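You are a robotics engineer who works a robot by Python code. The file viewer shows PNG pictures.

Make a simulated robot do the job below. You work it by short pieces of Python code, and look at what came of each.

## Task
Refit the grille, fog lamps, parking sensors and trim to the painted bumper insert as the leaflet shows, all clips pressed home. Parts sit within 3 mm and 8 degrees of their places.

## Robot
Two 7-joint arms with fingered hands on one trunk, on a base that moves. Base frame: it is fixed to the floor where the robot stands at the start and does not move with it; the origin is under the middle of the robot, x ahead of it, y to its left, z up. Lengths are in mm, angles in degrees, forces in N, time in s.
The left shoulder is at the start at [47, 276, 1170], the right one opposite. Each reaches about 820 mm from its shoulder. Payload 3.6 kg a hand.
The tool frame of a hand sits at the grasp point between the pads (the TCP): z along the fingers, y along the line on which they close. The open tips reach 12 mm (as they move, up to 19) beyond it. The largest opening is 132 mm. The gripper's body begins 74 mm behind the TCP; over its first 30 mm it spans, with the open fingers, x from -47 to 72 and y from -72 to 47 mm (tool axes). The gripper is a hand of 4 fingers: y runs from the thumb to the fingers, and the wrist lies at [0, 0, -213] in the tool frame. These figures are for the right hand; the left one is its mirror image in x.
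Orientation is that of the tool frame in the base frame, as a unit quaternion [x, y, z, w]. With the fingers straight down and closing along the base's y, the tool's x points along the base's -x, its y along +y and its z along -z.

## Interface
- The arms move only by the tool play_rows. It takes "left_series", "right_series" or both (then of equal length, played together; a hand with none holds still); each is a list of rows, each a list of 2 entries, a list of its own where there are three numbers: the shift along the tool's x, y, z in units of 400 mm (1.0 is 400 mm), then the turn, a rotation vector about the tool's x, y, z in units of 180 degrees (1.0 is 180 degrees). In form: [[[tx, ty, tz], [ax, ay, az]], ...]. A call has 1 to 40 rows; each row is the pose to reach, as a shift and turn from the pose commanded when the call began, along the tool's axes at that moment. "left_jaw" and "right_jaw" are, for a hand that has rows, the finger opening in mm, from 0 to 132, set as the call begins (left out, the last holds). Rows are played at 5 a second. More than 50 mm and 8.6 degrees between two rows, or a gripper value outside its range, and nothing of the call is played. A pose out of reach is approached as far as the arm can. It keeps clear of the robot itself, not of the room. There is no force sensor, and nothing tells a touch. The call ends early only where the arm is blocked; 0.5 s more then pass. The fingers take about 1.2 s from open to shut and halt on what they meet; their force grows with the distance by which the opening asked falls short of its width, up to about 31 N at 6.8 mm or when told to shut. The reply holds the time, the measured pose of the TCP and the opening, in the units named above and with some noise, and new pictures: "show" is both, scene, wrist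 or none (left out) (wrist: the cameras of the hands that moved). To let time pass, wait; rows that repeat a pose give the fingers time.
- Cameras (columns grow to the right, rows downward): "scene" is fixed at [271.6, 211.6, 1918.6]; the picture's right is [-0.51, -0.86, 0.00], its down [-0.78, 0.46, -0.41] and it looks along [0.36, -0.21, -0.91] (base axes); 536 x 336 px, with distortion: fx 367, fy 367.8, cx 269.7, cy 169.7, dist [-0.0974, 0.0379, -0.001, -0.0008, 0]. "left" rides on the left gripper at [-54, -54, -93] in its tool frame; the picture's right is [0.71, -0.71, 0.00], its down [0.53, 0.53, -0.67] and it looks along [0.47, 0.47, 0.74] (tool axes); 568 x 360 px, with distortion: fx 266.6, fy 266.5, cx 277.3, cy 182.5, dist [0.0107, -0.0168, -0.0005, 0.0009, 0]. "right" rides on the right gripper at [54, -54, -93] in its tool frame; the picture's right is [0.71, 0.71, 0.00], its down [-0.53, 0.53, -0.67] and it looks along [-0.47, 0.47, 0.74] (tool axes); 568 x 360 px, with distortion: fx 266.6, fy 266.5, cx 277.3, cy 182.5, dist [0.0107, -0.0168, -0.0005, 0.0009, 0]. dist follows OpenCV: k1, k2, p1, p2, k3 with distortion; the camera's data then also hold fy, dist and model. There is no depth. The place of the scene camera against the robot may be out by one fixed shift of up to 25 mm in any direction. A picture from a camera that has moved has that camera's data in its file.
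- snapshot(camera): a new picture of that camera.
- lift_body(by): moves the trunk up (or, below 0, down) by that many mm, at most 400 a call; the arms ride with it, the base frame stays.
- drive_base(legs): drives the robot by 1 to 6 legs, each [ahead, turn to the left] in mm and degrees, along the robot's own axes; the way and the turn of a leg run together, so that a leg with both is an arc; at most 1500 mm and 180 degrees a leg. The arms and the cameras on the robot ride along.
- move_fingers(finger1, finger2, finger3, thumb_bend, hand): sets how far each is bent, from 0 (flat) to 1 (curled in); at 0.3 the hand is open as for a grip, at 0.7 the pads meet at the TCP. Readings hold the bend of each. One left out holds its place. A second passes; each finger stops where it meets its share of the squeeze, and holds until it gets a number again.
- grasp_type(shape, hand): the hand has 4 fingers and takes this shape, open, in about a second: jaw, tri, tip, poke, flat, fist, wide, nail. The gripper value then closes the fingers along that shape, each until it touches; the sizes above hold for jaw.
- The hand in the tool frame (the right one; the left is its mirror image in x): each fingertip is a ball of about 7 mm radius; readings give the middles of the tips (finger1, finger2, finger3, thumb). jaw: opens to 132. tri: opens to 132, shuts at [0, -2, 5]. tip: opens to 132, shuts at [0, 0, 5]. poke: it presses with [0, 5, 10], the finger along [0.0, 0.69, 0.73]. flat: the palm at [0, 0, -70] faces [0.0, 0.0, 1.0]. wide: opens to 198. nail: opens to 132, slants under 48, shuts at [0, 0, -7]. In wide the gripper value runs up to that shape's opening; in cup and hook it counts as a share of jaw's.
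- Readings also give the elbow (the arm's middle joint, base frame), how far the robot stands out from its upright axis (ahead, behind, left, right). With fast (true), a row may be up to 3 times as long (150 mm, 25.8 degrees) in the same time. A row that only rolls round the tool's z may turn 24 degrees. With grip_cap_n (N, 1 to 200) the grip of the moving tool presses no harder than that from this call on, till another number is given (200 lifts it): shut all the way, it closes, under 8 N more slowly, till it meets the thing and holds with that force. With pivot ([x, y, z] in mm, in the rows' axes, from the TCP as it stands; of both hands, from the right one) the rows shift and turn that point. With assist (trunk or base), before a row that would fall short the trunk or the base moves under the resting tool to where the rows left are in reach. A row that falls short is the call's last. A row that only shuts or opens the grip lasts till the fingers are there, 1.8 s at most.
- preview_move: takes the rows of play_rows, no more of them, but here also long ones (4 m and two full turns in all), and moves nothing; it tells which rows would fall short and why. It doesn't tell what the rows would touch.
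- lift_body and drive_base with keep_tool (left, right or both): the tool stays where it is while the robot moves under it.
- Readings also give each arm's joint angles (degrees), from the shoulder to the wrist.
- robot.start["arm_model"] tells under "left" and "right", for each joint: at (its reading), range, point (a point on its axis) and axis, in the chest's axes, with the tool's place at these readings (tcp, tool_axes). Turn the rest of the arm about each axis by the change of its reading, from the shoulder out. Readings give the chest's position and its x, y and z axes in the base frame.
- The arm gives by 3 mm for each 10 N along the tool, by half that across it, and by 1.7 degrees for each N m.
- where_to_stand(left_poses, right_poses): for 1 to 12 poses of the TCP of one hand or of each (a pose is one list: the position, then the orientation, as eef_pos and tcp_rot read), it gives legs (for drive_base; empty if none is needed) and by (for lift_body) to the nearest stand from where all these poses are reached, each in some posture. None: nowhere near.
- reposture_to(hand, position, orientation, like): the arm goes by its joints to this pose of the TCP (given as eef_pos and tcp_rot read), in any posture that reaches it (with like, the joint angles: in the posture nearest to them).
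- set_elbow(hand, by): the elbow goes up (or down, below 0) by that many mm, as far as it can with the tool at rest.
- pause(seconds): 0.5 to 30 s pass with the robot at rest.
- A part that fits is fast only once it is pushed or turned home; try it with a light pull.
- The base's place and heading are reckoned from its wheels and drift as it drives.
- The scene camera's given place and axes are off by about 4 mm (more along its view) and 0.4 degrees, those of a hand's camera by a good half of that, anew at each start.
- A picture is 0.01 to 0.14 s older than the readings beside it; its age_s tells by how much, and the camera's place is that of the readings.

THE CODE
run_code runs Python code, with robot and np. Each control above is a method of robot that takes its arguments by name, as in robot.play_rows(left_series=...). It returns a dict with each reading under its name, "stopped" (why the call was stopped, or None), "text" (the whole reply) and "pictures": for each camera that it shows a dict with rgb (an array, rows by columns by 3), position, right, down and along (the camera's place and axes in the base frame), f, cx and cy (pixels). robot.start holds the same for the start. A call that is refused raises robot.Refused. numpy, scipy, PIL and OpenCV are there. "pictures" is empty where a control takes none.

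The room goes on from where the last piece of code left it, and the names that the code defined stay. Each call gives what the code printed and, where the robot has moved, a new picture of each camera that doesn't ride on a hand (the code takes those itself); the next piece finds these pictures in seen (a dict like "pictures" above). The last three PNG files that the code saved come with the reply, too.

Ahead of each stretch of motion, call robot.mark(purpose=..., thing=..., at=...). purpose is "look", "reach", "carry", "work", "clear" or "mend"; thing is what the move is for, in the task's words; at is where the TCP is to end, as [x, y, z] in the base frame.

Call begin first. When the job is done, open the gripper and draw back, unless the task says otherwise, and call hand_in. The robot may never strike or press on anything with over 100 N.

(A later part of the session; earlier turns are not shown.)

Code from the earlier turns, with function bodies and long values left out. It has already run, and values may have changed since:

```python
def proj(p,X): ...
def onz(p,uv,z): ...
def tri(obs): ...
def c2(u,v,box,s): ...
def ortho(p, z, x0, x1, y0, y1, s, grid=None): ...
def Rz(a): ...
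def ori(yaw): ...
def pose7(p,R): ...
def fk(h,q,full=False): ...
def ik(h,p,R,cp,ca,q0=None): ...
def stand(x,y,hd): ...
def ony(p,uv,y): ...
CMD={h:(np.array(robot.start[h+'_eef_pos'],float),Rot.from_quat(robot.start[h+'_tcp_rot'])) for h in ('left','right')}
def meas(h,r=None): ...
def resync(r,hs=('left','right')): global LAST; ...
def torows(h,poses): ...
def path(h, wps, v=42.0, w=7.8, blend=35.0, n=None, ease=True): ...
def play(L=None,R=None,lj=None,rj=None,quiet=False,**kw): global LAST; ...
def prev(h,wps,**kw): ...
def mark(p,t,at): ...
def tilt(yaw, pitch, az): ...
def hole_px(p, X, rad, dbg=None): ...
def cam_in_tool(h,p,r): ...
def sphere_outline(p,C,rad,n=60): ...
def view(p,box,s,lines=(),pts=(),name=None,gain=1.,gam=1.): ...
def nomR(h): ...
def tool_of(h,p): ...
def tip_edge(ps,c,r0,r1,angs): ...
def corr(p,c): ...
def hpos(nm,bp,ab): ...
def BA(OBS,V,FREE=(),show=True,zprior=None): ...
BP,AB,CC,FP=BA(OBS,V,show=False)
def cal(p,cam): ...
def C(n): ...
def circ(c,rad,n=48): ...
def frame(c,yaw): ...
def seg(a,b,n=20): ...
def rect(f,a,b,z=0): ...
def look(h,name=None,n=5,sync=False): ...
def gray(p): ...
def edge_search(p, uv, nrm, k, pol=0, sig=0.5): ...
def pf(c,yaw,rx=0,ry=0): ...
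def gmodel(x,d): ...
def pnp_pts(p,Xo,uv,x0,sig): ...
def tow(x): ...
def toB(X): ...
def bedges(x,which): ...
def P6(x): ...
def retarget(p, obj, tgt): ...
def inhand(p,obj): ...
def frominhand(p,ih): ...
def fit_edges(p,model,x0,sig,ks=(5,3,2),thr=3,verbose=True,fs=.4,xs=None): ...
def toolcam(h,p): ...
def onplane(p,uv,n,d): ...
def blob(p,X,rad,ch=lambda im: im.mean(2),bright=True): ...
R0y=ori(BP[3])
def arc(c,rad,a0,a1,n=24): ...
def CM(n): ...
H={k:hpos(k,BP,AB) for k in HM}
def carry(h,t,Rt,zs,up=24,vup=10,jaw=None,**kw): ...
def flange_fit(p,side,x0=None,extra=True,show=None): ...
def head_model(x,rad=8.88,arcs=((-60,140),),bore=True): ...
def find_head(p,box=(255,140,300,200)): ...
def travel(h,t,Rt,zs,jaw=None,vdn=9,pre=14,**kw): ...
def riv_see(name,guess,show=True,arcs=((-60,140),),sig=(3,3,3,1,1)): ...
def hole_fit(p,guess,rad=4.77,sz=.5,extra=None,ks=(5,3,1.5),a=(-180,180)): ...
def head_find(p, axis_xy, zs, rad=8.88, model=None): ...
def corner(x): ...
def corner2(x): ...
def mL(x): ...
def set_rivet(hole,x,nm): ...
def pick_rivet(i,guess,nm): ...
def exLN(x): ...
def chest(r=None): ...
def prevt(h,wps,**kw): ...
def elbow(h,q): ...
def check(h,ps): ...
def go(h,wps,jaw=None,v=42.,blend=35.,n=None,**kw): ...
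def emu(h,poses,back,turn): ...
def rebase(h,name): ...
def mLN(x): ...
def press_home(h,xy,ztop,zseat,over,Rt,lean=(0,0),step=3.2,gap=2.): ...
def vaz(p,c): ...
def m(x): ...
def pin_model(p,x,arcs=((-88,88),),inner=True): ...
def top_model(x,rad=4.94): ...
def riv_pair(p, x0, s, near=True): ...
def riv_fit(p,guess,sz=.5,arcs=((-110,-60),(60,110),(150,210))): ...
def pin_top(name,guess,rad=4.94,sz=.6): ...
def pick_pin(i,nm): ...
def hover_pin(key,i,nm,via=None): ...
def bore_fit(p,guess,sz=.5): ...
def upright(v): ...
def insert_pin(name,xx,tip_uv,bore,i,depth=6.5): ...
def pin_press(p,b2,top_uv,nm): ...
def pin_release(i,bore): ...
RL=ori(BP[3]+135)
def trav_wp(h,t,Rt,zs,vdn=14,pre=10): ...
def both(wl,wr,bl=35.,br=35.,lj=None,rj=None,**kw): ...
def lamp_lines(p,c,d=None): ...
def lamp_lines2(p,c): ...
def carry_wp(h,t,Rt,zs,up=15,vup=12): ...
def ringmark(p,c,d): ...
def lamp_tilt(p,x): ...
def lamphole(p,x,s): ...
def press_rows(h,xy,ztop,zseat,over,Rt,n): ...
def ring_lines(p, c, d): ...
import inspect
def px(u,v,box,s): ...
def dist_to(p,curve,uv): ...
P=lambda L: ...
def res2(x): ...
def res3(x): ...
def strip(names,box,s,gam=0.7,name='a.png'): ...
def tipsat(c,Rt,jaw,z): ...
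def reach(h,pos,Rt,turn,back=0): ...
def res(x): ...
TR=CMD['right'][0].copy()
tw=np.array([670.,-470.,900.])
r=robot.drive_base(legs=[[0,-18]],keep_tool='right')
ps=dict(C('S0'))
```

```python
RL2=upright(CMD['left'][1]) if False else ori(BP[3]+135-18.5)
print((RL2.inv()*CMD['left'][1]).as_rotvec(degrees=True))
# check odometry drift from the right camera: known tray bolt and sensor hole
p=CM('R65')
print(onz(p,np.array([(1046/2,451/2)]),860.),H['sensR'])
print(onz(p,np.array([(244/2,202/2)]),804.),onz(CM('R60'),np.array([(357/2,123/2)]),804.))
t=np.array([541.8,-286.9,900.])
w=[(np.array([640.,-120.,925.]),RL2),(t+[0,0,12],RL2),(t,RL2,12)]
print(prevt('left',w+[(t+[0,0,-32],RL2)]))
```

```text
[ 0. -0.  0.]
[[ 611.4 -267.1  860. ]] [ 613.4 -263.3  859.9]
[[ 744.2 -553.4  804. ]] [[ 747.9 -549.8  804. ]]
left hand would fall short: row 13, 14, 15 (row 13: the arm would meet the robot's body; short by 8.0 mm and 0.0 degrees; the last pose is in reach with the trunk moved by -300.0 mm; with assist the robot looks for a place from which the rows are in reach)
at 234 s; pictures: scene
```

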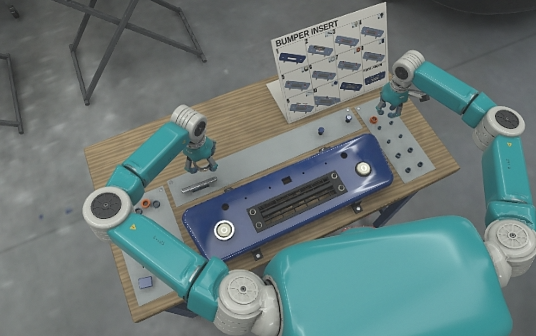

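```python
p=CM('R65')
view(p,(230,60,320,150),10,[],name='a.png',gam=0.8)
print(onz(p,np.array([(599/2,174/2),(488/2,58/2)]),812.), onz(p,np.array([(530/2,228/2)]),803.))
```

```text
[[ 651.6 -460.5  812. ]
 [ 646.2 -509.8  812. ]] [[ 686.5 -464.1  803. ]]
at 234 s; pictures: a.png
```

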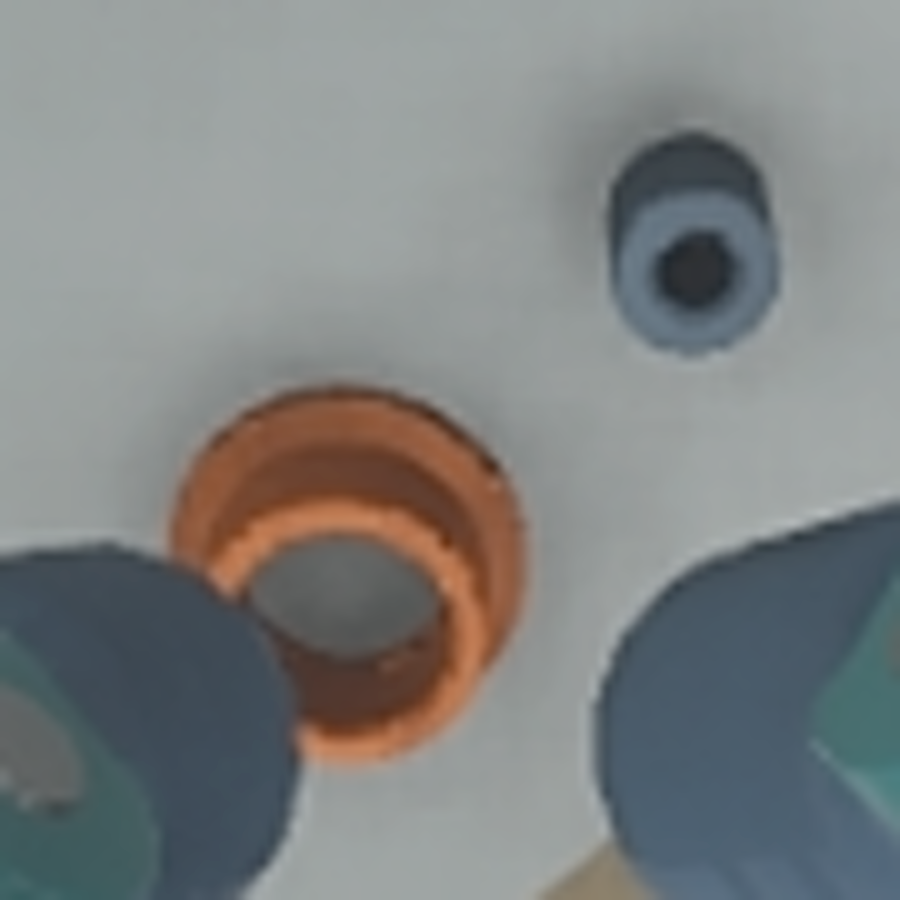

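```python
RM=ori(BP[3]-45)
print(RM.apply([54,-54,-93]))
t=np.array([686.5,-464.1,842.])
mark('mend','sensor holder',[686.5,-464.1,816])
r=go('right',[(t+[0,0,14],RM,20),(t,RM,10)],jaw=36,blend=6)
look('right','R66')
p=CM('R66')
c=np.r_[t[:2],802.5]
view(p,(230,80,320,170),10,[proj(p,circ(c+[0,0,1.5],14.1)),proj(p,circ(c+[0,0,12.3],10.9))],name='a.png',gam=0.8)
```

```text
[-76.    7.6  93. ]
right t 236.7 at [ 686.5 -464.2  843.5] err [ 0.  -0.1  1.5] rot [-0.2  0.2  0.1] w 36.4 q [ 71.  34. -68.  50.  80. -81. -32.]
look right R66 cmd [ 686.5 -464.1  842. ] cam-cmd [-0.8  0.6  1.5] [-0.12, 0.27, 0.11] eef-cmd [ 0.  -0.1  1.5] [-0.16, 0.2, 0.11]
at 237 s; pictures: scene, a.png
```

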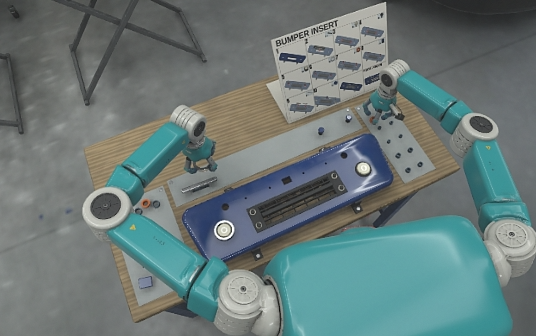

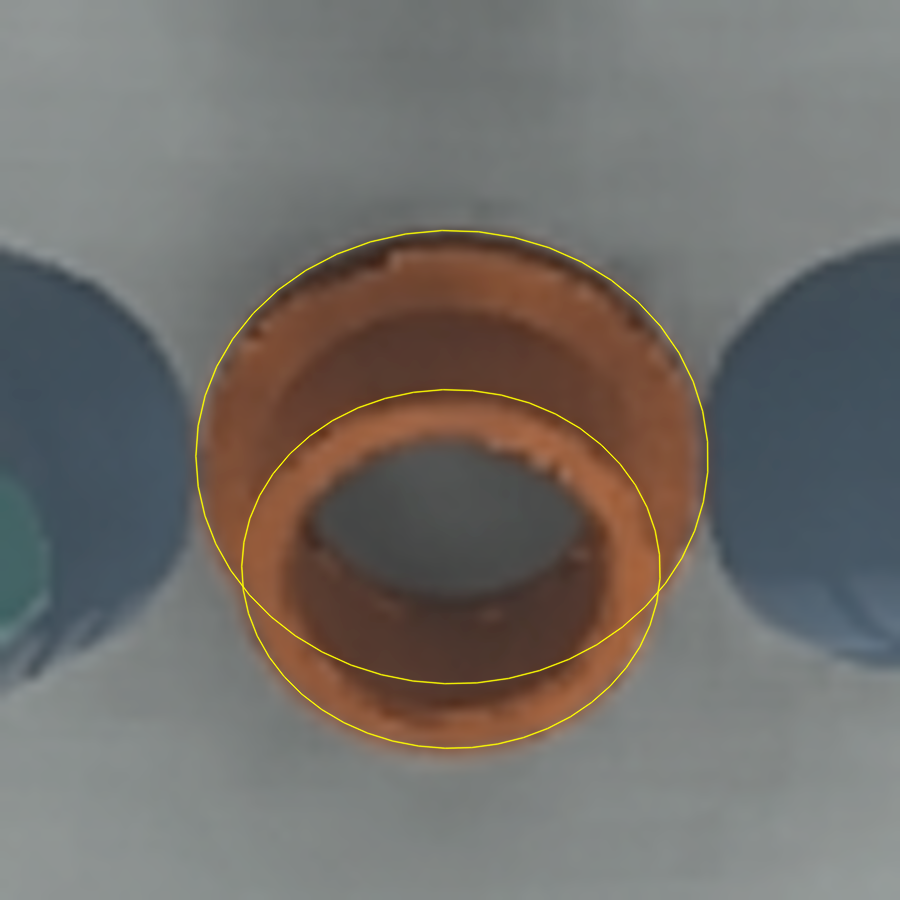

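```python
t=np.array([687.2,-463.9,817.0])
r=go('right',[(t+[0,0,6],RM,10),(t,RM,4)],jaw=33,blend=2)
look('right','R67')
r=play(R=[(t,RM)]*2,rj=16,grip_cap_n=10)
print(r['right_fingertips'])
look('right','R68')
strip(['R67','R68'],(225,125,325,235),6)
```

```text
right t 238.2 at [ 686.  -462.8  818.3] err [-1.2  1.1  1.3] rot [-0.2  0.2  0.1] w 30.3 q [ 70.  31. -68.  46.  79. -78. -34.]
look right R67 cmd [ 687.2 -463.9  817. ] cam-cmd [0.8 0.2 0.2] [-0.07, 0.22, 0.23] eef-cmd [-1.2  1.1  1.3] [-0.16, 0.2, 0.11]
right t 239.5 at [ 686.  -462.9  818.5] err [-1.2  1.   1.5] rot [-0.2  0.2  0.1] w 19.8 q [ 70.  31. -68.  46.  79. -78. -34.]
[[15.2, -0.9, 3.6], [-0.4, 17.5, 4.8], [-14.5, -0.4, 4.8], [0.1, -14.6, 3.6]]
look right R68 cmd [ 687.2 -463.9  817. ] cam-cmd [0.8 0.1 0.5] [-0.07, 0.21, 0.21] eef-cmd [-1.2  1.   1.5] [-0.16, 0.2, 0.11]
at 239 s; pictures: scene, a.png
```

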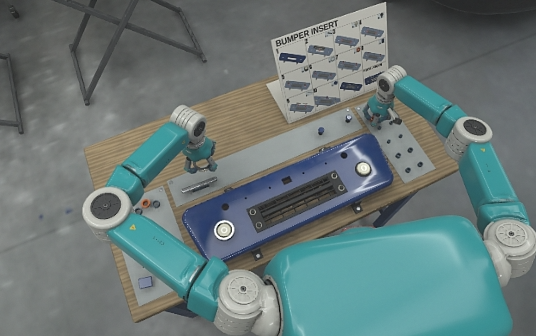

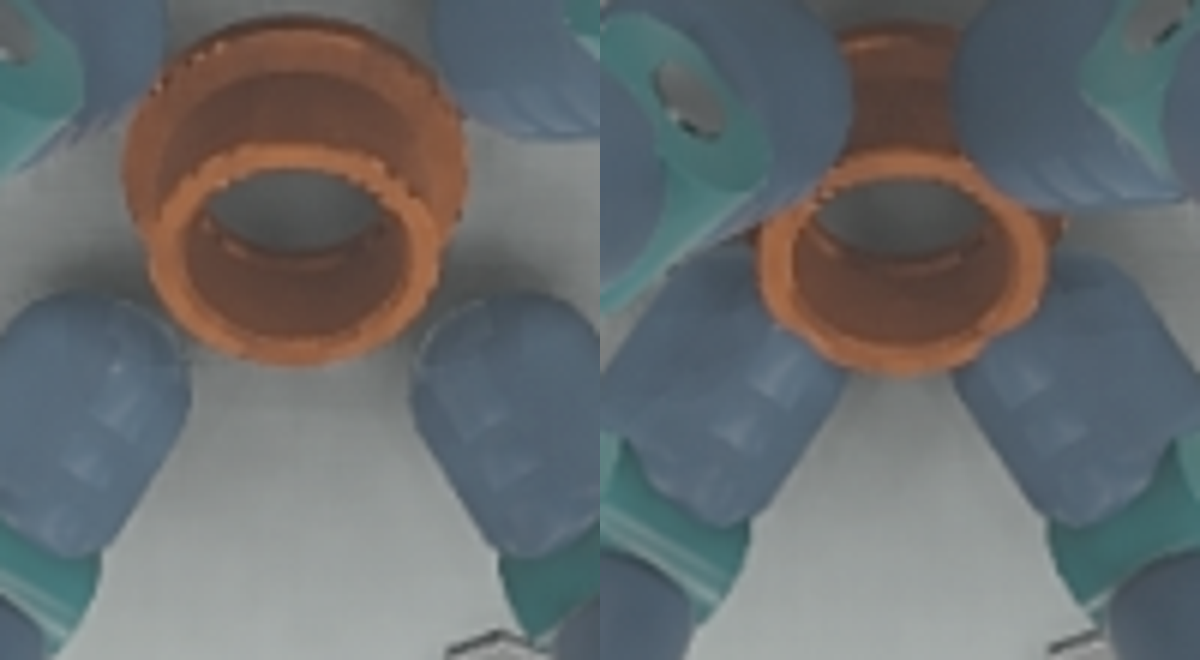

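```python
TR=CMD['right'][0].copy()
r=go('right',[(TR+[0,0,14],RM,8),(TR+[-15,5,105],RM,30)],blend=[3])
look('right','R69')
print(r['right_width'])
if r['right_width']>18:
    mark('carry','chrome ring',[539,-291,900])
    r=robot.drive_base(legs=[[0,-9]])
    print(r['stopped'],r['robot x, y, heading'],r['left_eef_pos'],r['right_eef_pos'],r['left_width'],r['right_width'])
    LAST=r
    look('left','L71');rebase('left','L71')
    look('right','R70');rebase('right','R70')
    strip(['R68','R69','R70'],(240,125,310,235),6)
    view(CM('L71'),(0,0,568,360),2,[proj(CM('L71'),circ(H[k]+[-3,-3.7,0],rr)) for k,rr in (('tL1',3.1),('tL2',3.1),('tR1',3.1),('tR2',3.1),('sensR',11.5),('sensL',11.5))],name='b.png')
```

```text
right t 241.9 at [ 672.2 -458.6  922.8] err [0.  0.3 0.8] rot [-0.2  0.2  0.1] w 19.7 q [ 76.  42. -67.  64.  84. -88. -25.]
look right R69 cmd [ 672.2 -458.9  922. ] cam-cmd [-0.5  1.4 -0.8] [-0.16, 0.2, 0.19] eef-cmd [0.  0.3 0.8] [-0.16, 0.2, 0.11]
19.7
None [218.6, -3.6, -29.4] [809.5, 54.2, 925.3] [597.4, -515.3, 923.5] 55.4 19.7
look left L71 cmd [792.5 136.8 926.6] cam-cmd [ 18.6 -82.9   1.5] [-0.0, -0.15, -9.0] eef-cmd [ 17.  -82.6  -1.3] [-0.08, -0.09, -9.01]
look right R70 cmd [ 672.2 -458.9  922. ] cam-cmd [-74.8 -55.8  -0.2] [-0.19, 0.25, -8.94] eef-cmd [-74.8 -56.4   1.5] [-0.26, 0.25, -8.81]
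at 244 s; pictures: scene, a.png, b.png
```

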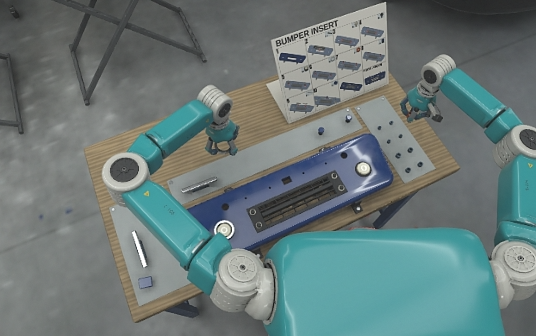

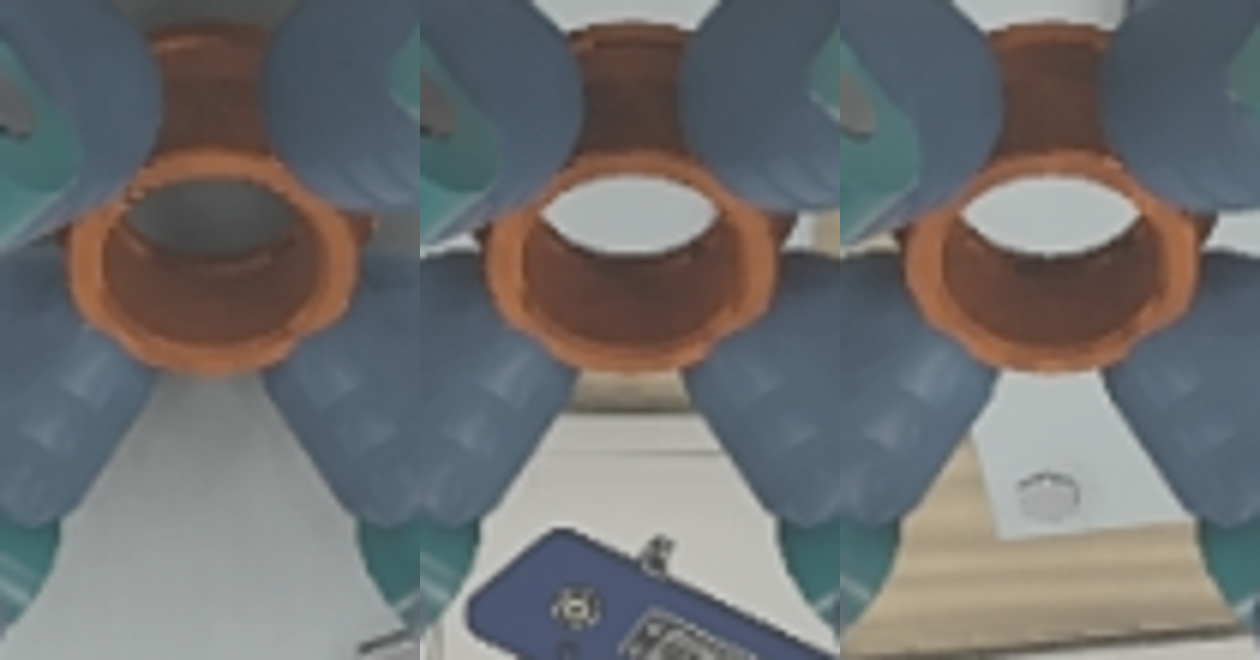

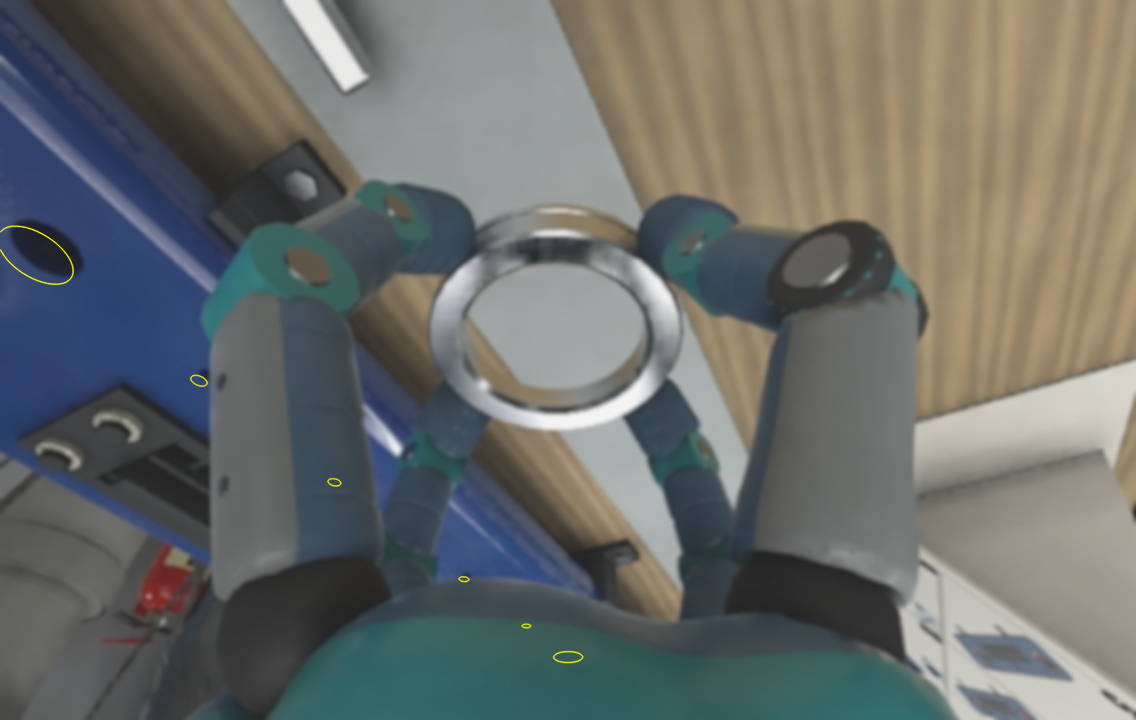

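```python
print(onz(CM('L71'),np.array([(45/2,249/2)]),859.),H['sensL'])
print(onz(CM('R70'),np.array([(240+(1049-840)/6,125+495/6)]),804.),onz(CM('R60'),np.array([(357/2,123/2)]),804.))
RL3=ori(BP[3]+135-27.5)
print((RL3.inv()*CMD['left'][1]).as_rotvec(degrees=True))
t=np.array([539.,-290.,903.])
w=[(t+[20,30,16],RL3),(t,RL3,14)]
txt=prevt('left',w+[(t+[0,0,-36],RL3)]);print(txt)
if 'every row' in txt:
    r=go('left',w,blend=12)
    look('left','L72')
    p=CM('L72');T=CMD['left'][0]
    Lc=np.r_[t[:2],860.]
    view(p,(200,50,360,230),6,[proj(p,l) for l in [circ(Lc,26.5),circ(Lc+[0,0,8],20.8),circ(Lc+[0,0,10.5],9.3)]],name='a.png',gam=0.7)
```

```text
[[655.6 140.3 859. ]] [654.  144.7 859.9]
[[ 744.6 -554.8  804. ]] [[ 747.9 -549.8  804. ]]
[0.1 0.1 0. ]
every row is in reach
left t 246.9 at [ 538.6 -290.   903.9] err [-0.4  0.   0.9] rot [-0.1 -0.1 -0.1] w 55.4 q [ 89.   5. -79.  69. -93.  83. 122.]
look left L72 cmd [ 539. -290.  903.] cam-cmd [ 0.3 -0.7  3.4] [0.06, -0.06, -0.07] eef-cmd [-0.4  0.   0.9] [-0.07, -0.09, -0.05]
at 247 s; pictures: scene, a.png
```

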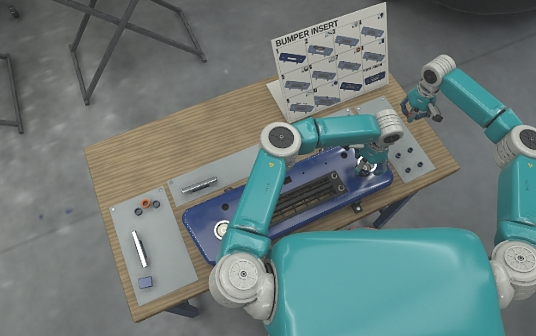

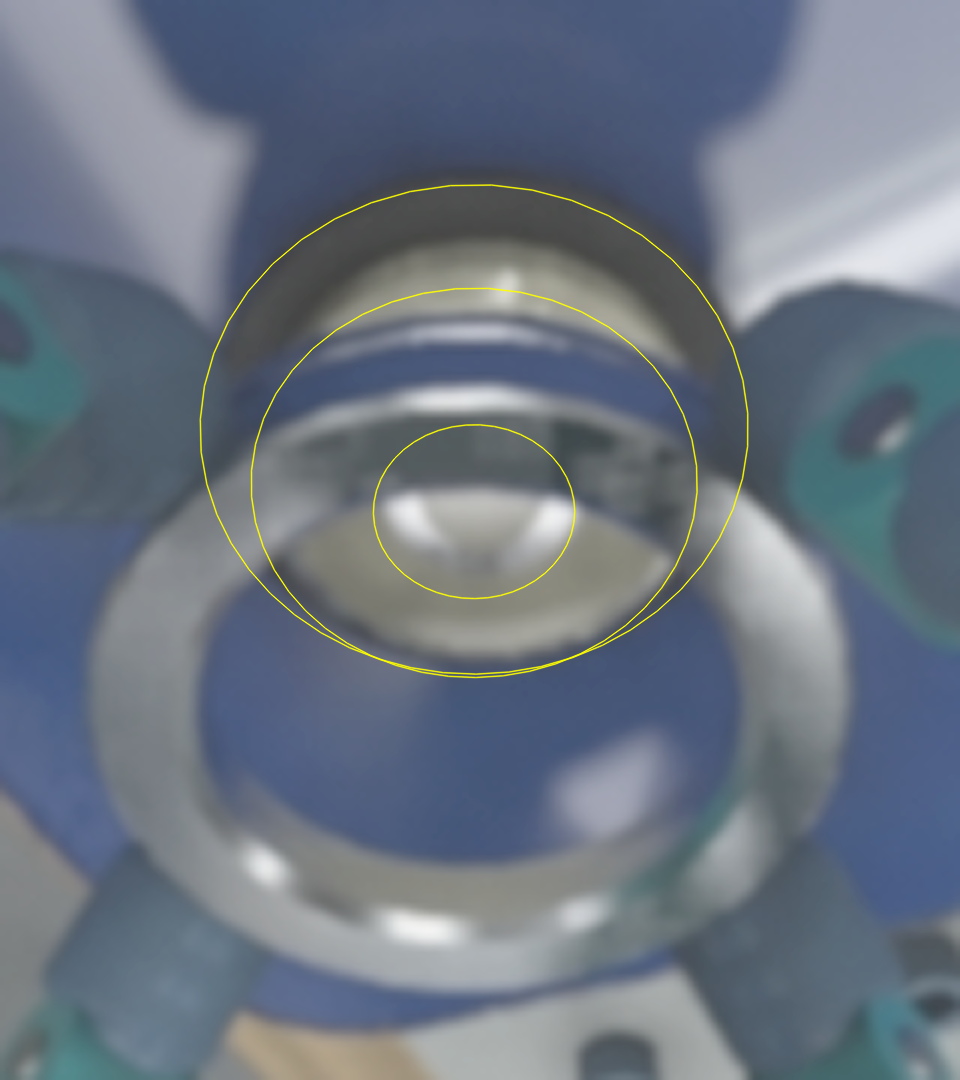

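```python
def camdirs(p):
    rt=np.array(p['right'])[:2];rt=rt/np.linalg.norm(rt)
    al=np.array(p['along'])[:2];al=al/np.linalg.norm(al)
    return rt,al
rt,al=camdirs(p)
xy=T[:2]+0.5*rt-0.8*al
t=np.r_[xy,874.5]
r=go('left',[(np.r_[xy,884.],RL3,10),(t,RL3,4)],blend=3)
look('left','L73')
p=CM('L73');T=CMD['left'][0]
strip(['L62','L73'],(210,70,350,230),4)
```

```text
left t 249.3 at [ 539.1 -290.1  873.7] err [-0.8 -0.5 -0.8] rot [ 0.  -0.2 -0.1] w 56.0 q [ 87.   4. -81.  67. -95.  81. 122.]
look left L73 cmd [ 539.9 -289.6  874.5] cam-cmd [ 1.5 -0.5  0.1] [0.08, -0.03, -0.04] eef-cmd [-0.8 -0.5 -0.8] [0.02, -0.16, -0.05]
at 249 s; pictures: scene, a.png
```

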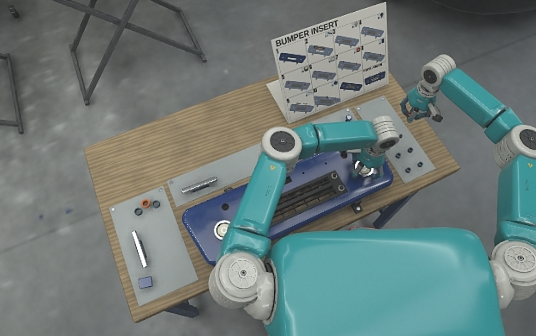

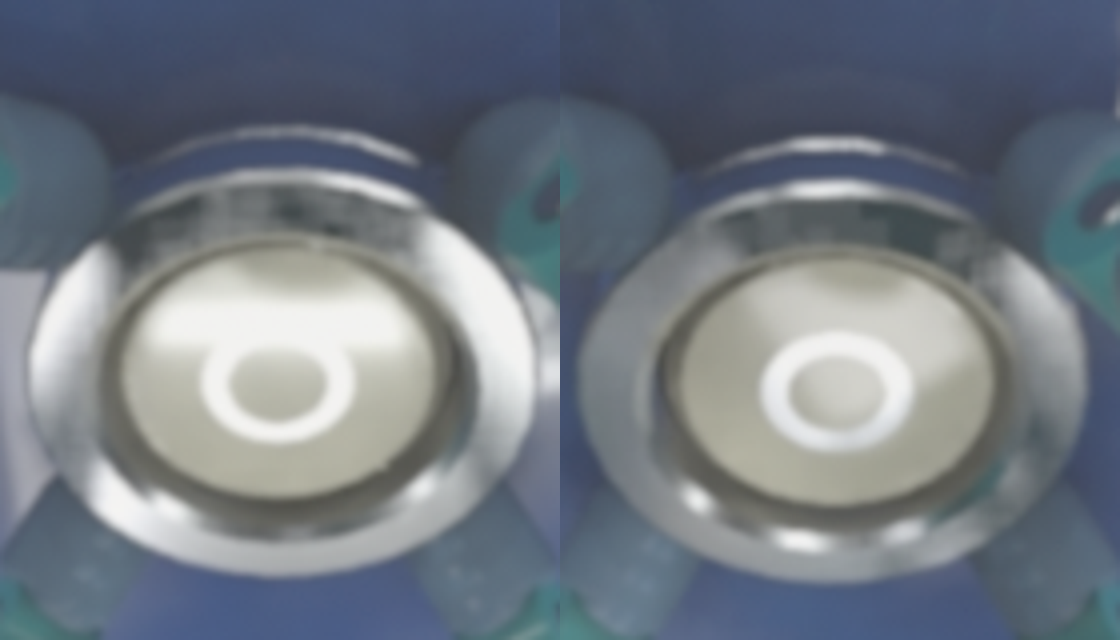

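```python
xy=T[:2]+0.4*rt
t=np.r_[xy,872.3]
r=go('left',[(t,RL3,4)])
cxy=xy-0.2*rt
mark('work','chrome ring',np.r_[cxy,876.5])
r=play(L=[(t,RL3),(t+[0,0,1],RL3),(np.r_[cxy,881],RL3),(np.r_[cxy,889.3],RL3)],lj=68,grip_cap_n=20)
look('left','L74')
strip(['L63','L74'],(210,60,350,220),4)
```

```text
left t 250.1 at [ 539.  -288.9  871.8] err [-1.2  0.9 -0.5] rot [ 0.  -0.2 -0.1] w 55.8 q [ 87.   4. -81.  67. -95.  81. 122.]
left t 252.2 at [ 539.4 -289.2  889.5] err [-0.6  0.5  0.2] rot [-0.1 -0.1 -0.1] w 67.8 q [ 88.   5. -80.  68. -94.  82. 122.]
look left L74 cmd [ 540.  -289.7  889.3] cam-cmd [-1.1  0.9  1.1] [0.05, -0.05, -0.02] eef-cmd [-0.6  0.5  0.2] [-0.07, -0.09, -0.05]
at 252 s; pictures: scene, a.png
```

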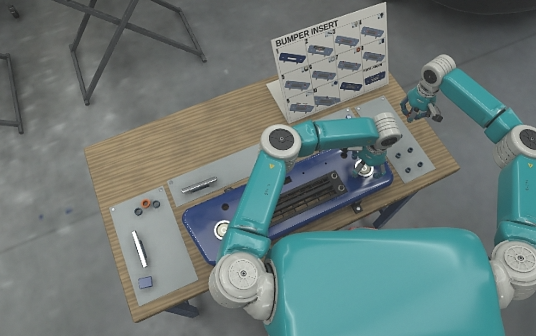

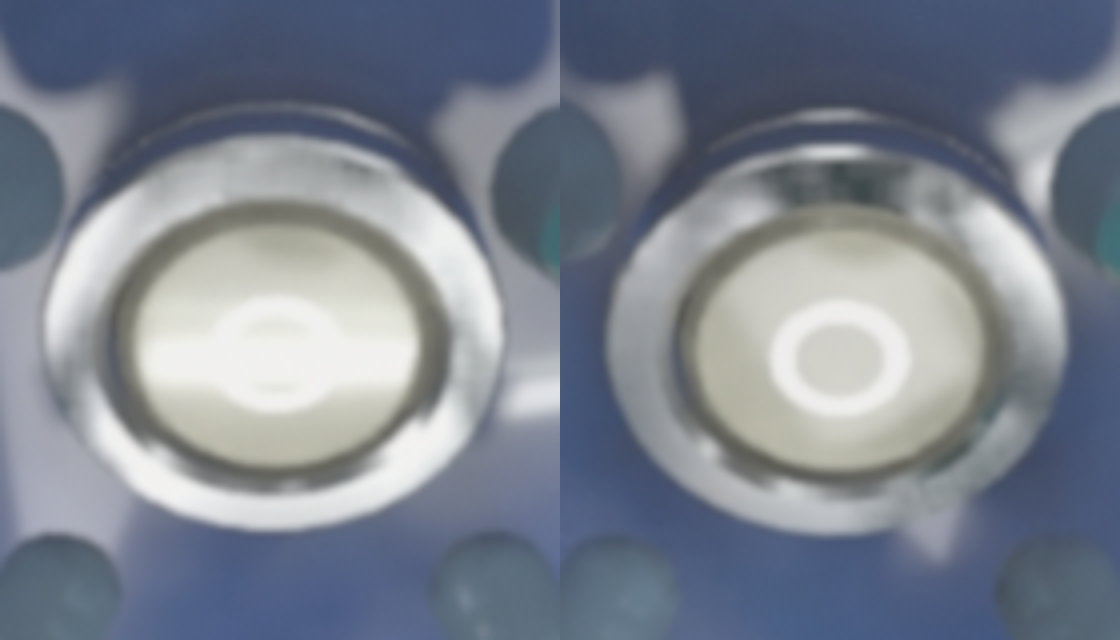

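```python
T0=CMD['left'][0].copy()
c=np.r_[T0[:2]+0.4*al+0.1*rt,0]
rows=[(T0,RL3)]*2+[(c+[0,0,z+1.3],RL3) for z in (885,882,879,876.5,874.5,874.5,880)]+[(T0,RL3)]
r=play(L=rows,lj=38,grip_cap_n=20)
print(r['stopped'])
look('left','L75')
strip(['L64','L74','L75'],(230,70,330,205),4)
```

```text
left t 255.1 at [ 538.6 -288.6  889.2] err [-1.4  1.1 -0.1] rot [-0.1 -0.1 -0.1] w 34.0 q [ 88.   5. -80.  68. -94.  82. 122.]
None
look left L75 cmd [ 540.  -289.7  889.3] cam-cmd [0.8 0.7 0.1] [0.07, -0.1, -0.05] eef-cmd [-1.4  1.1 -0.1] [-0.07, -0.09, -0.05]
at 255 s; pictures: scene, a.png
```

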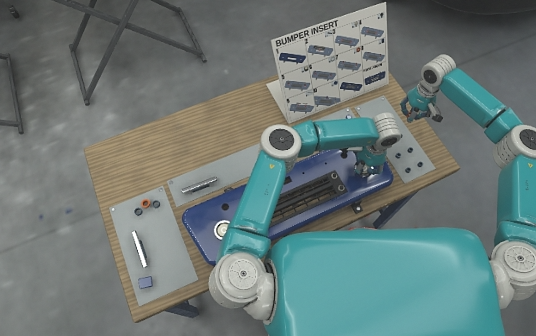

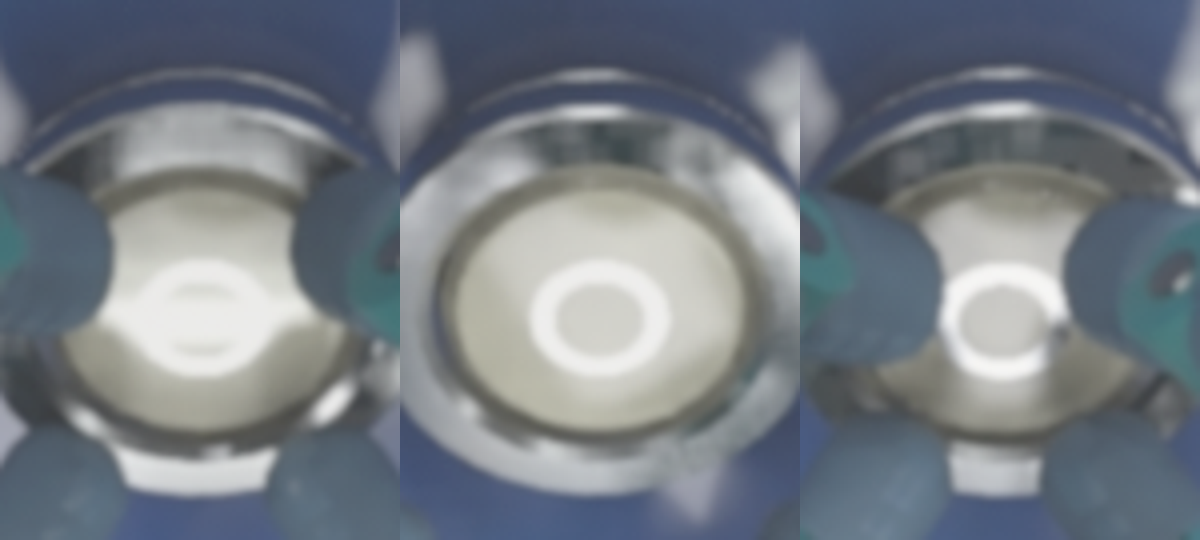

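```python
T0=CMD['left'][0].copy()
xy=T0[:2]+0.2*rt
t=np.r_[xy,873.8]
mark('work','chrome ring',t+[0,0,3])
r=play(L=[(T0,RL3),(np.r_[xy,887],RL3),(np.r_[xy,879],RL3),(t,RL3)],lj=68)
r=play(L=[(t,RL3)]*2,lj=55,grip_cap_n=4)
look('left','L76')
r=play(L=[(t+[0,0,1.6],RL3),(t+[0,0,3.2],RL3)])
look('left','L77')
strip(['L76','L77'],(225,70,335,240),5)
print(r['right_width'])
```

```text
left t 256.8 at [ 538.9 -289.2  873.3] err [-1.3  0.6 -0.5] rot [-0.1 -0.1 -0.1] w 67.7 q [ 87.   4. -81.  67. -95.  81. 122.]
left t 258.1 at [ 539.  -289.1  873.3] err [-1.2  0.7 -0.5] rot [-0.1 -0.1 -0.1] w 56.2 q [ 87.   4. -81.  67. -95.  81. 122.]
look left L76 cmd [ 540.2 -289.8  873.8] cam-cmd [0.2 0.3 1.8] [0.07, -0.09, -0.07] eef-cmd [-1.2  0.7 -0.5] [-0.07, -0.09, -0.05]
left t 258.9 at [ 538.8 -290.3  875.1] err [-1.4 -0.5 -1.9] rot [-0.1 -0.1 -0.1] w 55.9 q [ 87.   4. -81.  67. -95.  81. 122.]
look left L77 cmd [ 540.2 -289.8  877. ] cam-cmd [ 0.4  1.  -0.7] [0.02, -0.04, -0.09] eef-cmd [-1.4 -0.5 -1.9] [-0.07, -0.09, -0.05]
19.5
at 259 s; pictures: scene, a.png
```

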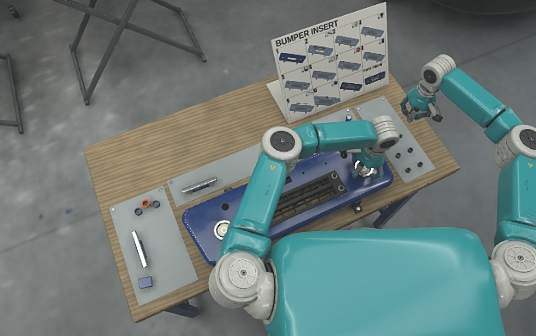

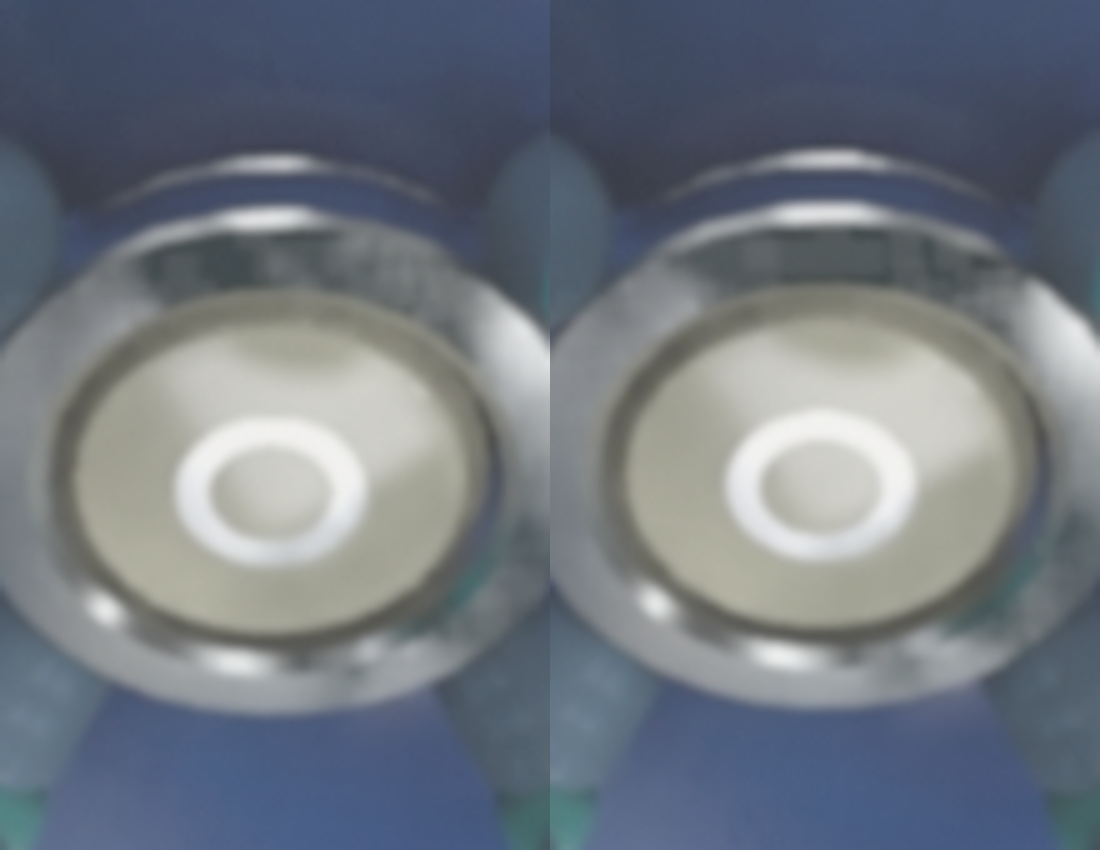

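```python
from scipy.spatial.transform import Rotation as Rot
look('right','R71')
p=CM('R71');TR,RRc=CMD['right']
view(p,(240,120,310,200),12,[],name='a.png',gam=0.7)
hd=np.radians(-29.4); F=np.array([np.cos(hd),np.sin(hd),0]); Lf=np.array([-np.sin(hd),np.cos(hd),0]); U=np.array([0,0,1.])
B0=np.array([218.6,-3.6,0])
def orient(h,z,cam):
    z=np.array(z,float);z/=np.linalg.norm(z);c=np.array(cam,float);c-=z*(c@z);c/=np.linalg.norm(c)
    ct=np.array([1,-1,0.])/2**.5 if h=='right' else np.array([-1,-1,0.])/2**.5
    A=np.c_[c,np.cross(z,c),z]; Bm=np.c_[ct,np.cross([0,0,1.],ct),[0,0,1.]]
    return Rot.from_matrix(A@Bm.T)
HO=B0+450*F-40*Lf+U*985
print(HO)
cp,ca=chest()
for h,z,cams in (('right',Lf,{'back':-F,'backdown':-F-U,'backup':-F+U,'down':-U}),('left',-Lf,{'back':-F,'backdown':-F-U,'fwddown':F-U,'down':-U,'backup':-F+U})):
    for n,c in cams.items():
        Rt=orient(h,z,c)
        q=ik(h,HO,Rt,cp,ca,q0=np.array(LAST[h+'_joint angles']))
        print(h,n,np.round(q[0]),round(q[1],2),round(np.degrees((CMD[h][1].inv()*Rt).magnitude())))
print(LAST['left_joint angles'],LAST['right_joint angles'])
```

```text
look right R71 cmd [ 597.4 -515.   922.7] cam-cmd [ 0.1 -0.  -1.1] [0.06, 0.01, -0.05] eef-cmd [ 0.1 -0.6  0.7] [0.12, 0.04, 0.06]
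[ 591.  -259.4  985. ]
right back [ 30.  27. -27.  93. 118. -57. -28.] 0.0 91
right backdown [ 31.  29. -29.  93. 121. -55. -74.] 0.0 94
right backup [ 28.  21. -19.  92. 110. -64.  21.] 0.0 105
right down [  33.   33.  -34.   93.  127.  -51. -122.] 0.0 112
left back [ 45.  33. -53.  91. -38.  34. 138.] 0.0 122
left backdown [ 46.  33. -54.  91. -37.  34.  93.] 0.0 100
left fwddown [  79.   40. -103.   91. -130.  -39.  118.] 0.0 97
left down [ 54.  38. -66.  91. -13.  29.  30.] 0.0 90
left backup [ 54.  38. -67.  91. -13.  29. 164.] 0.0 151
[87.0, 3.9, -81.0, 67.3, -94.9, 80.7, 121.6] [75.9, 42.4, -67.0, 63.8, 84.2, -88.3, -24.7]
at 259 s; pictures: a.png
```

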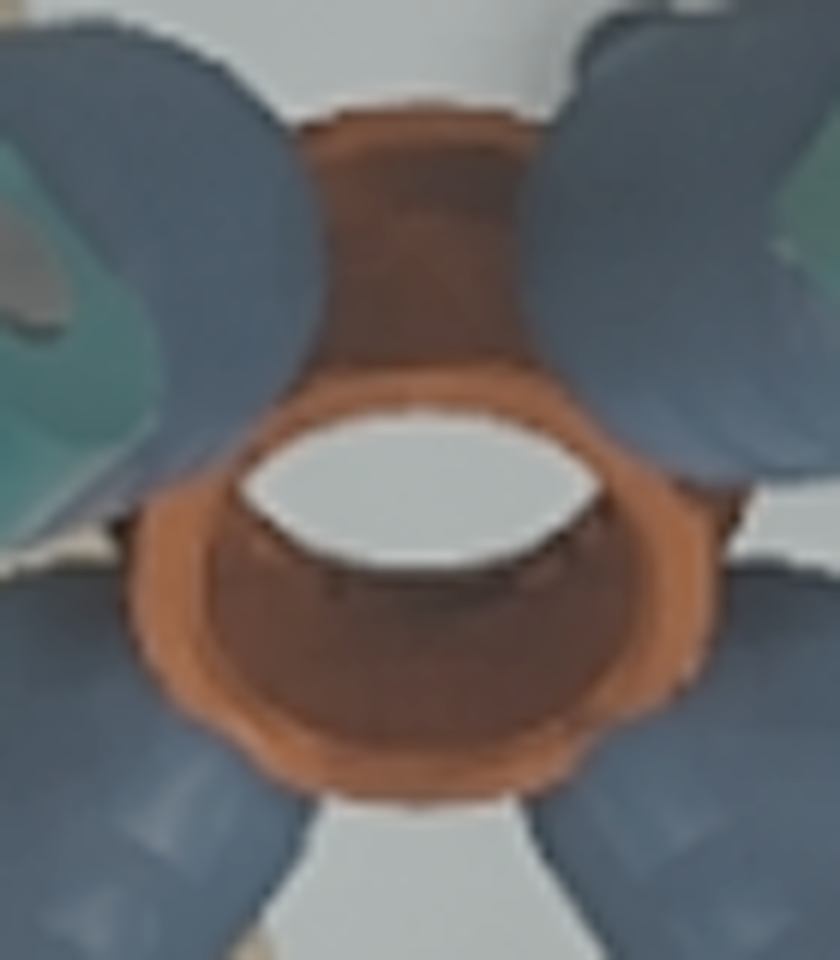

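```python
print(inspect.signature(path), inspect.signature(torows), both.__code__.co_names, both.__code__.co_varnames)
RHr=orient('right',Lf,-F); RHl=orient('left',-Lf,-F-U)
TL=CMD['left'][0].copy(); TR,RRc=CMD['right']
from scipy.spatial.transform import Slerp
def sl(Ra,Rb,s): return Slerp([0,1],Rot.concatenate([Ra,Rb]))([s])[0]
preL=HO+52*Lf
wl=[(TL+[0,0,0.5],RL3,0.5),(TL+[0,0,16],RL3,16),(TL+[8,12,62],sl(RL3,RHl,0.12),30),(preL+[-8,12,-4],sl(RL3,RHl,0.75)),(preL,RHl,10)]
wr=[(TR+[-10,20,35],sl(RRc,RHr,0.25),20),(HO-70*Lf,RHr),(HO,RHr,16)]
pl=path('left',wl,blend=[0,3,20,10]); pr=path('right',wr,blend=[20,25])
print(len(pl),len(pr))
```

```text
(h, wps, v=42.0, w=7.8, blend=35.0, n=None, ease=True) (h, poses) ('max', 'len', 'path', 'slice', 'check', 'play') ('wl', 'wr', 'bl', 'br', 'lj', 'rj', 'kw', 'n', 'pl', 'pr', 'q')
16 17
at 259 s; pictures: none, as the robot has not moved
```

```python
def handpts(h,p,Rt,jaw):
    sx=1 if h=='right' else -1
    rr=(jaw+14)/2
    pts=[]
    for d in ([1,0],[-1,0],[0,1],[0,-1]):
        d=np.array(d,float)
        pts+= [(np.r_[d*rr,5],8),(np.r_[d*(rr+18),-12],10),(np.r_[d*(rr*0.5+42),-35],13),(np.r_[d*45,-70],14)]
    pts+=[(np.array([0,0,-100.]),50),(np.array([0,0,-160.]),45),(np.array([0,0,-213.]),55),(np.array([54*sx,-54,-100.]),25)]
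    return np.array([p+Rt.apply(a) for a,b in pts]),np.array([b for a,b in pts])
n=max(len(pl),len(pr))
pl=path('left',wl,blend=[0,3,20,10],n=n); pr=path('right',wr,blend=[20,25],n=n)
for a,b in zip(pl,pr):
    A,ra=handpts('left',a[0],a[1],60);Bq,rb=handpts('right',b[0],b[1],18)
    d=np.linalg.norm(A[:,None]-Bq[None],axis=2)-ra[:,None]-rb[None]
    print(np.round(a[0]),np.round(b[0]),round(d.min()),round((A[:,2]-ra).min()),round((Bq[:,2]-rb).min()))
fin=(HO+17.6*Lf,RHl)
pv=robot.preview_move(left_series=torows('left',pl+[(HO+35*Lf,RHl),fin]),right_series=torows('right',pr+[pr[-1]]*2))
print(pv['text'][:600])
```

```text
[ 540. -290.  877.] [ 596. -512.  929.] 108 864 915
[ 540. -290.  891.] [ 592. -505.  940.] 106 878 925
[ 544. -284.  916.] [ 589. -498.  952.] 106 899 935
[ 549. -277.  938.] [ 586. -485.  959.] 105 918 941
[ 556. -269.  944.] [ 582. -465.  962.] 105 921 943
[ 562. -260.  949.] [ 579. -446.  965.] 105 922 946
[ 569. -252.  953.] [ 575. -426.  968.] 101 923 947
[ 576. -243.  958.] [ 572. -406.  972.] 98 925 947
[ 582. -235.  963.] [ 568. -387.  975.] 97 925 943
[ 589. -227.  967.] [ 565. -367.  978.] 95 924 941
[ 596. -218.  972.] [ 561. -348.  981.] 91 924 939
[ 602. -210.  977.] [ 558. -327.  984.] 85 924 937
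[ 608. -203.  981.] [ 564. -307.  985.] 77 924 931
[ 611. -206.  982.] [ 572. -294.  985.] 64 920 930
[ 613. -209.  983.] [ 579. -280.  985.] 51 916 930
[ 615. -212.  984.] [ 587. -266.  985.] 39 909 930
[ 617. -214.  985.] [ 591. -259.  985.] 35 906 930
every row is in reach
left fingertips at the last pose, as now bent (base frame): [[567.0, -231.0, 985.0], [597.0, -248.0, 1019.0], [627.0, -265.0, 985.0], [597.0, -248.0, 950.0]]
right fingertips at the last pose, as now bent (base frame): [[584.0, -251.0, 996.0], [603.0, -261.0, 997.0], [602.0, -262.0, 975.0], [584.0, -251.0, 975.0]]
at 259 s; pictures: scene
```

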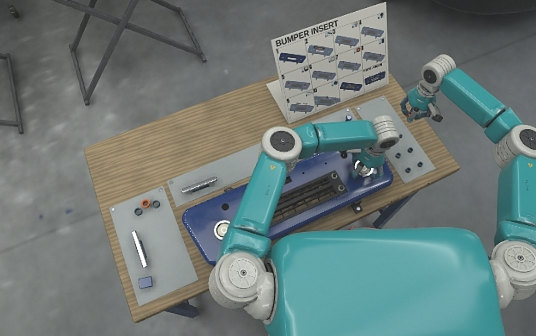

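```python
mark('mend','sensor holder',HO)
r=play(L=pl,R=pr,lj=66)
print(r['stopped'],r['right_width'])
look('left','L78');look('right','R72')
pL=CM('L78');pR=CM('R72')
cf=HO+13.8*Lf
def circ3(c,n,rad,k=60):
    n=np.array(n,float)/np.linalg.norm(n);a=np.cross(n,[0.3,0.5,0.8]);a/=np.linalg.norm(a);b=np.cross(n,a)
    th=np.linspace(0,2*np.pi,k+1)[:,None]
    return np.array(c)+rad*(np.cos(th)*a+np.sin(th)*b)
view(pL,(200,40,360,220),6,[proj(pL,circ3(cf,Lf,14.1)),proj(pL,circ3(cf,Lf,8.6))],name='a.png',gam=0.8)
view(pR,(170,20,390,240),5,[proj(pR,circ3(preL+RHl.apply(np.r_[np.array(d)*40,5.3]),pR['along'],7.3)) for d in ([1,0],[-1,0],[0,1],[0,-1])],name='b.png',gam=0.8)
```

```text
left t 263.0 at [ 615.7 -213.4  984.4] err [-0.8  0.7 -0.6] rot [ 0.2 -0.1 -0.1] w 64.7 q [ 35.  32. -37.  94. -54.  47. 104.]
right t 263.0 at [ 591.2 -259.7  984.1] err [ 0.2 -0.3 -0.9] rot [-0.1 -0.   0.3] w 19.5 q [ 34.  33. -34.  93. 128. -51. -32.]
None 19.5
look left L78 cmd [ 616.5 -214.1  985. ] cam-cmd [0.8 0.7 0.5] [0.15, -0.05, -0.09] eef-cmd [-0.8  0.7 -0.6] [0.24, -0.06, -0.11]
look right R72 cmd [ 591.  -259.4  985. ] cam-cmd [ 0.   0.  -0.6] [-0.13, -0.02, 0.21] eef-cmd [ 0.2 -0.3 -0.9] [-0.11, -0.05, 0.27]
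at 263 s; pictures: scene, a.png, b.png
```

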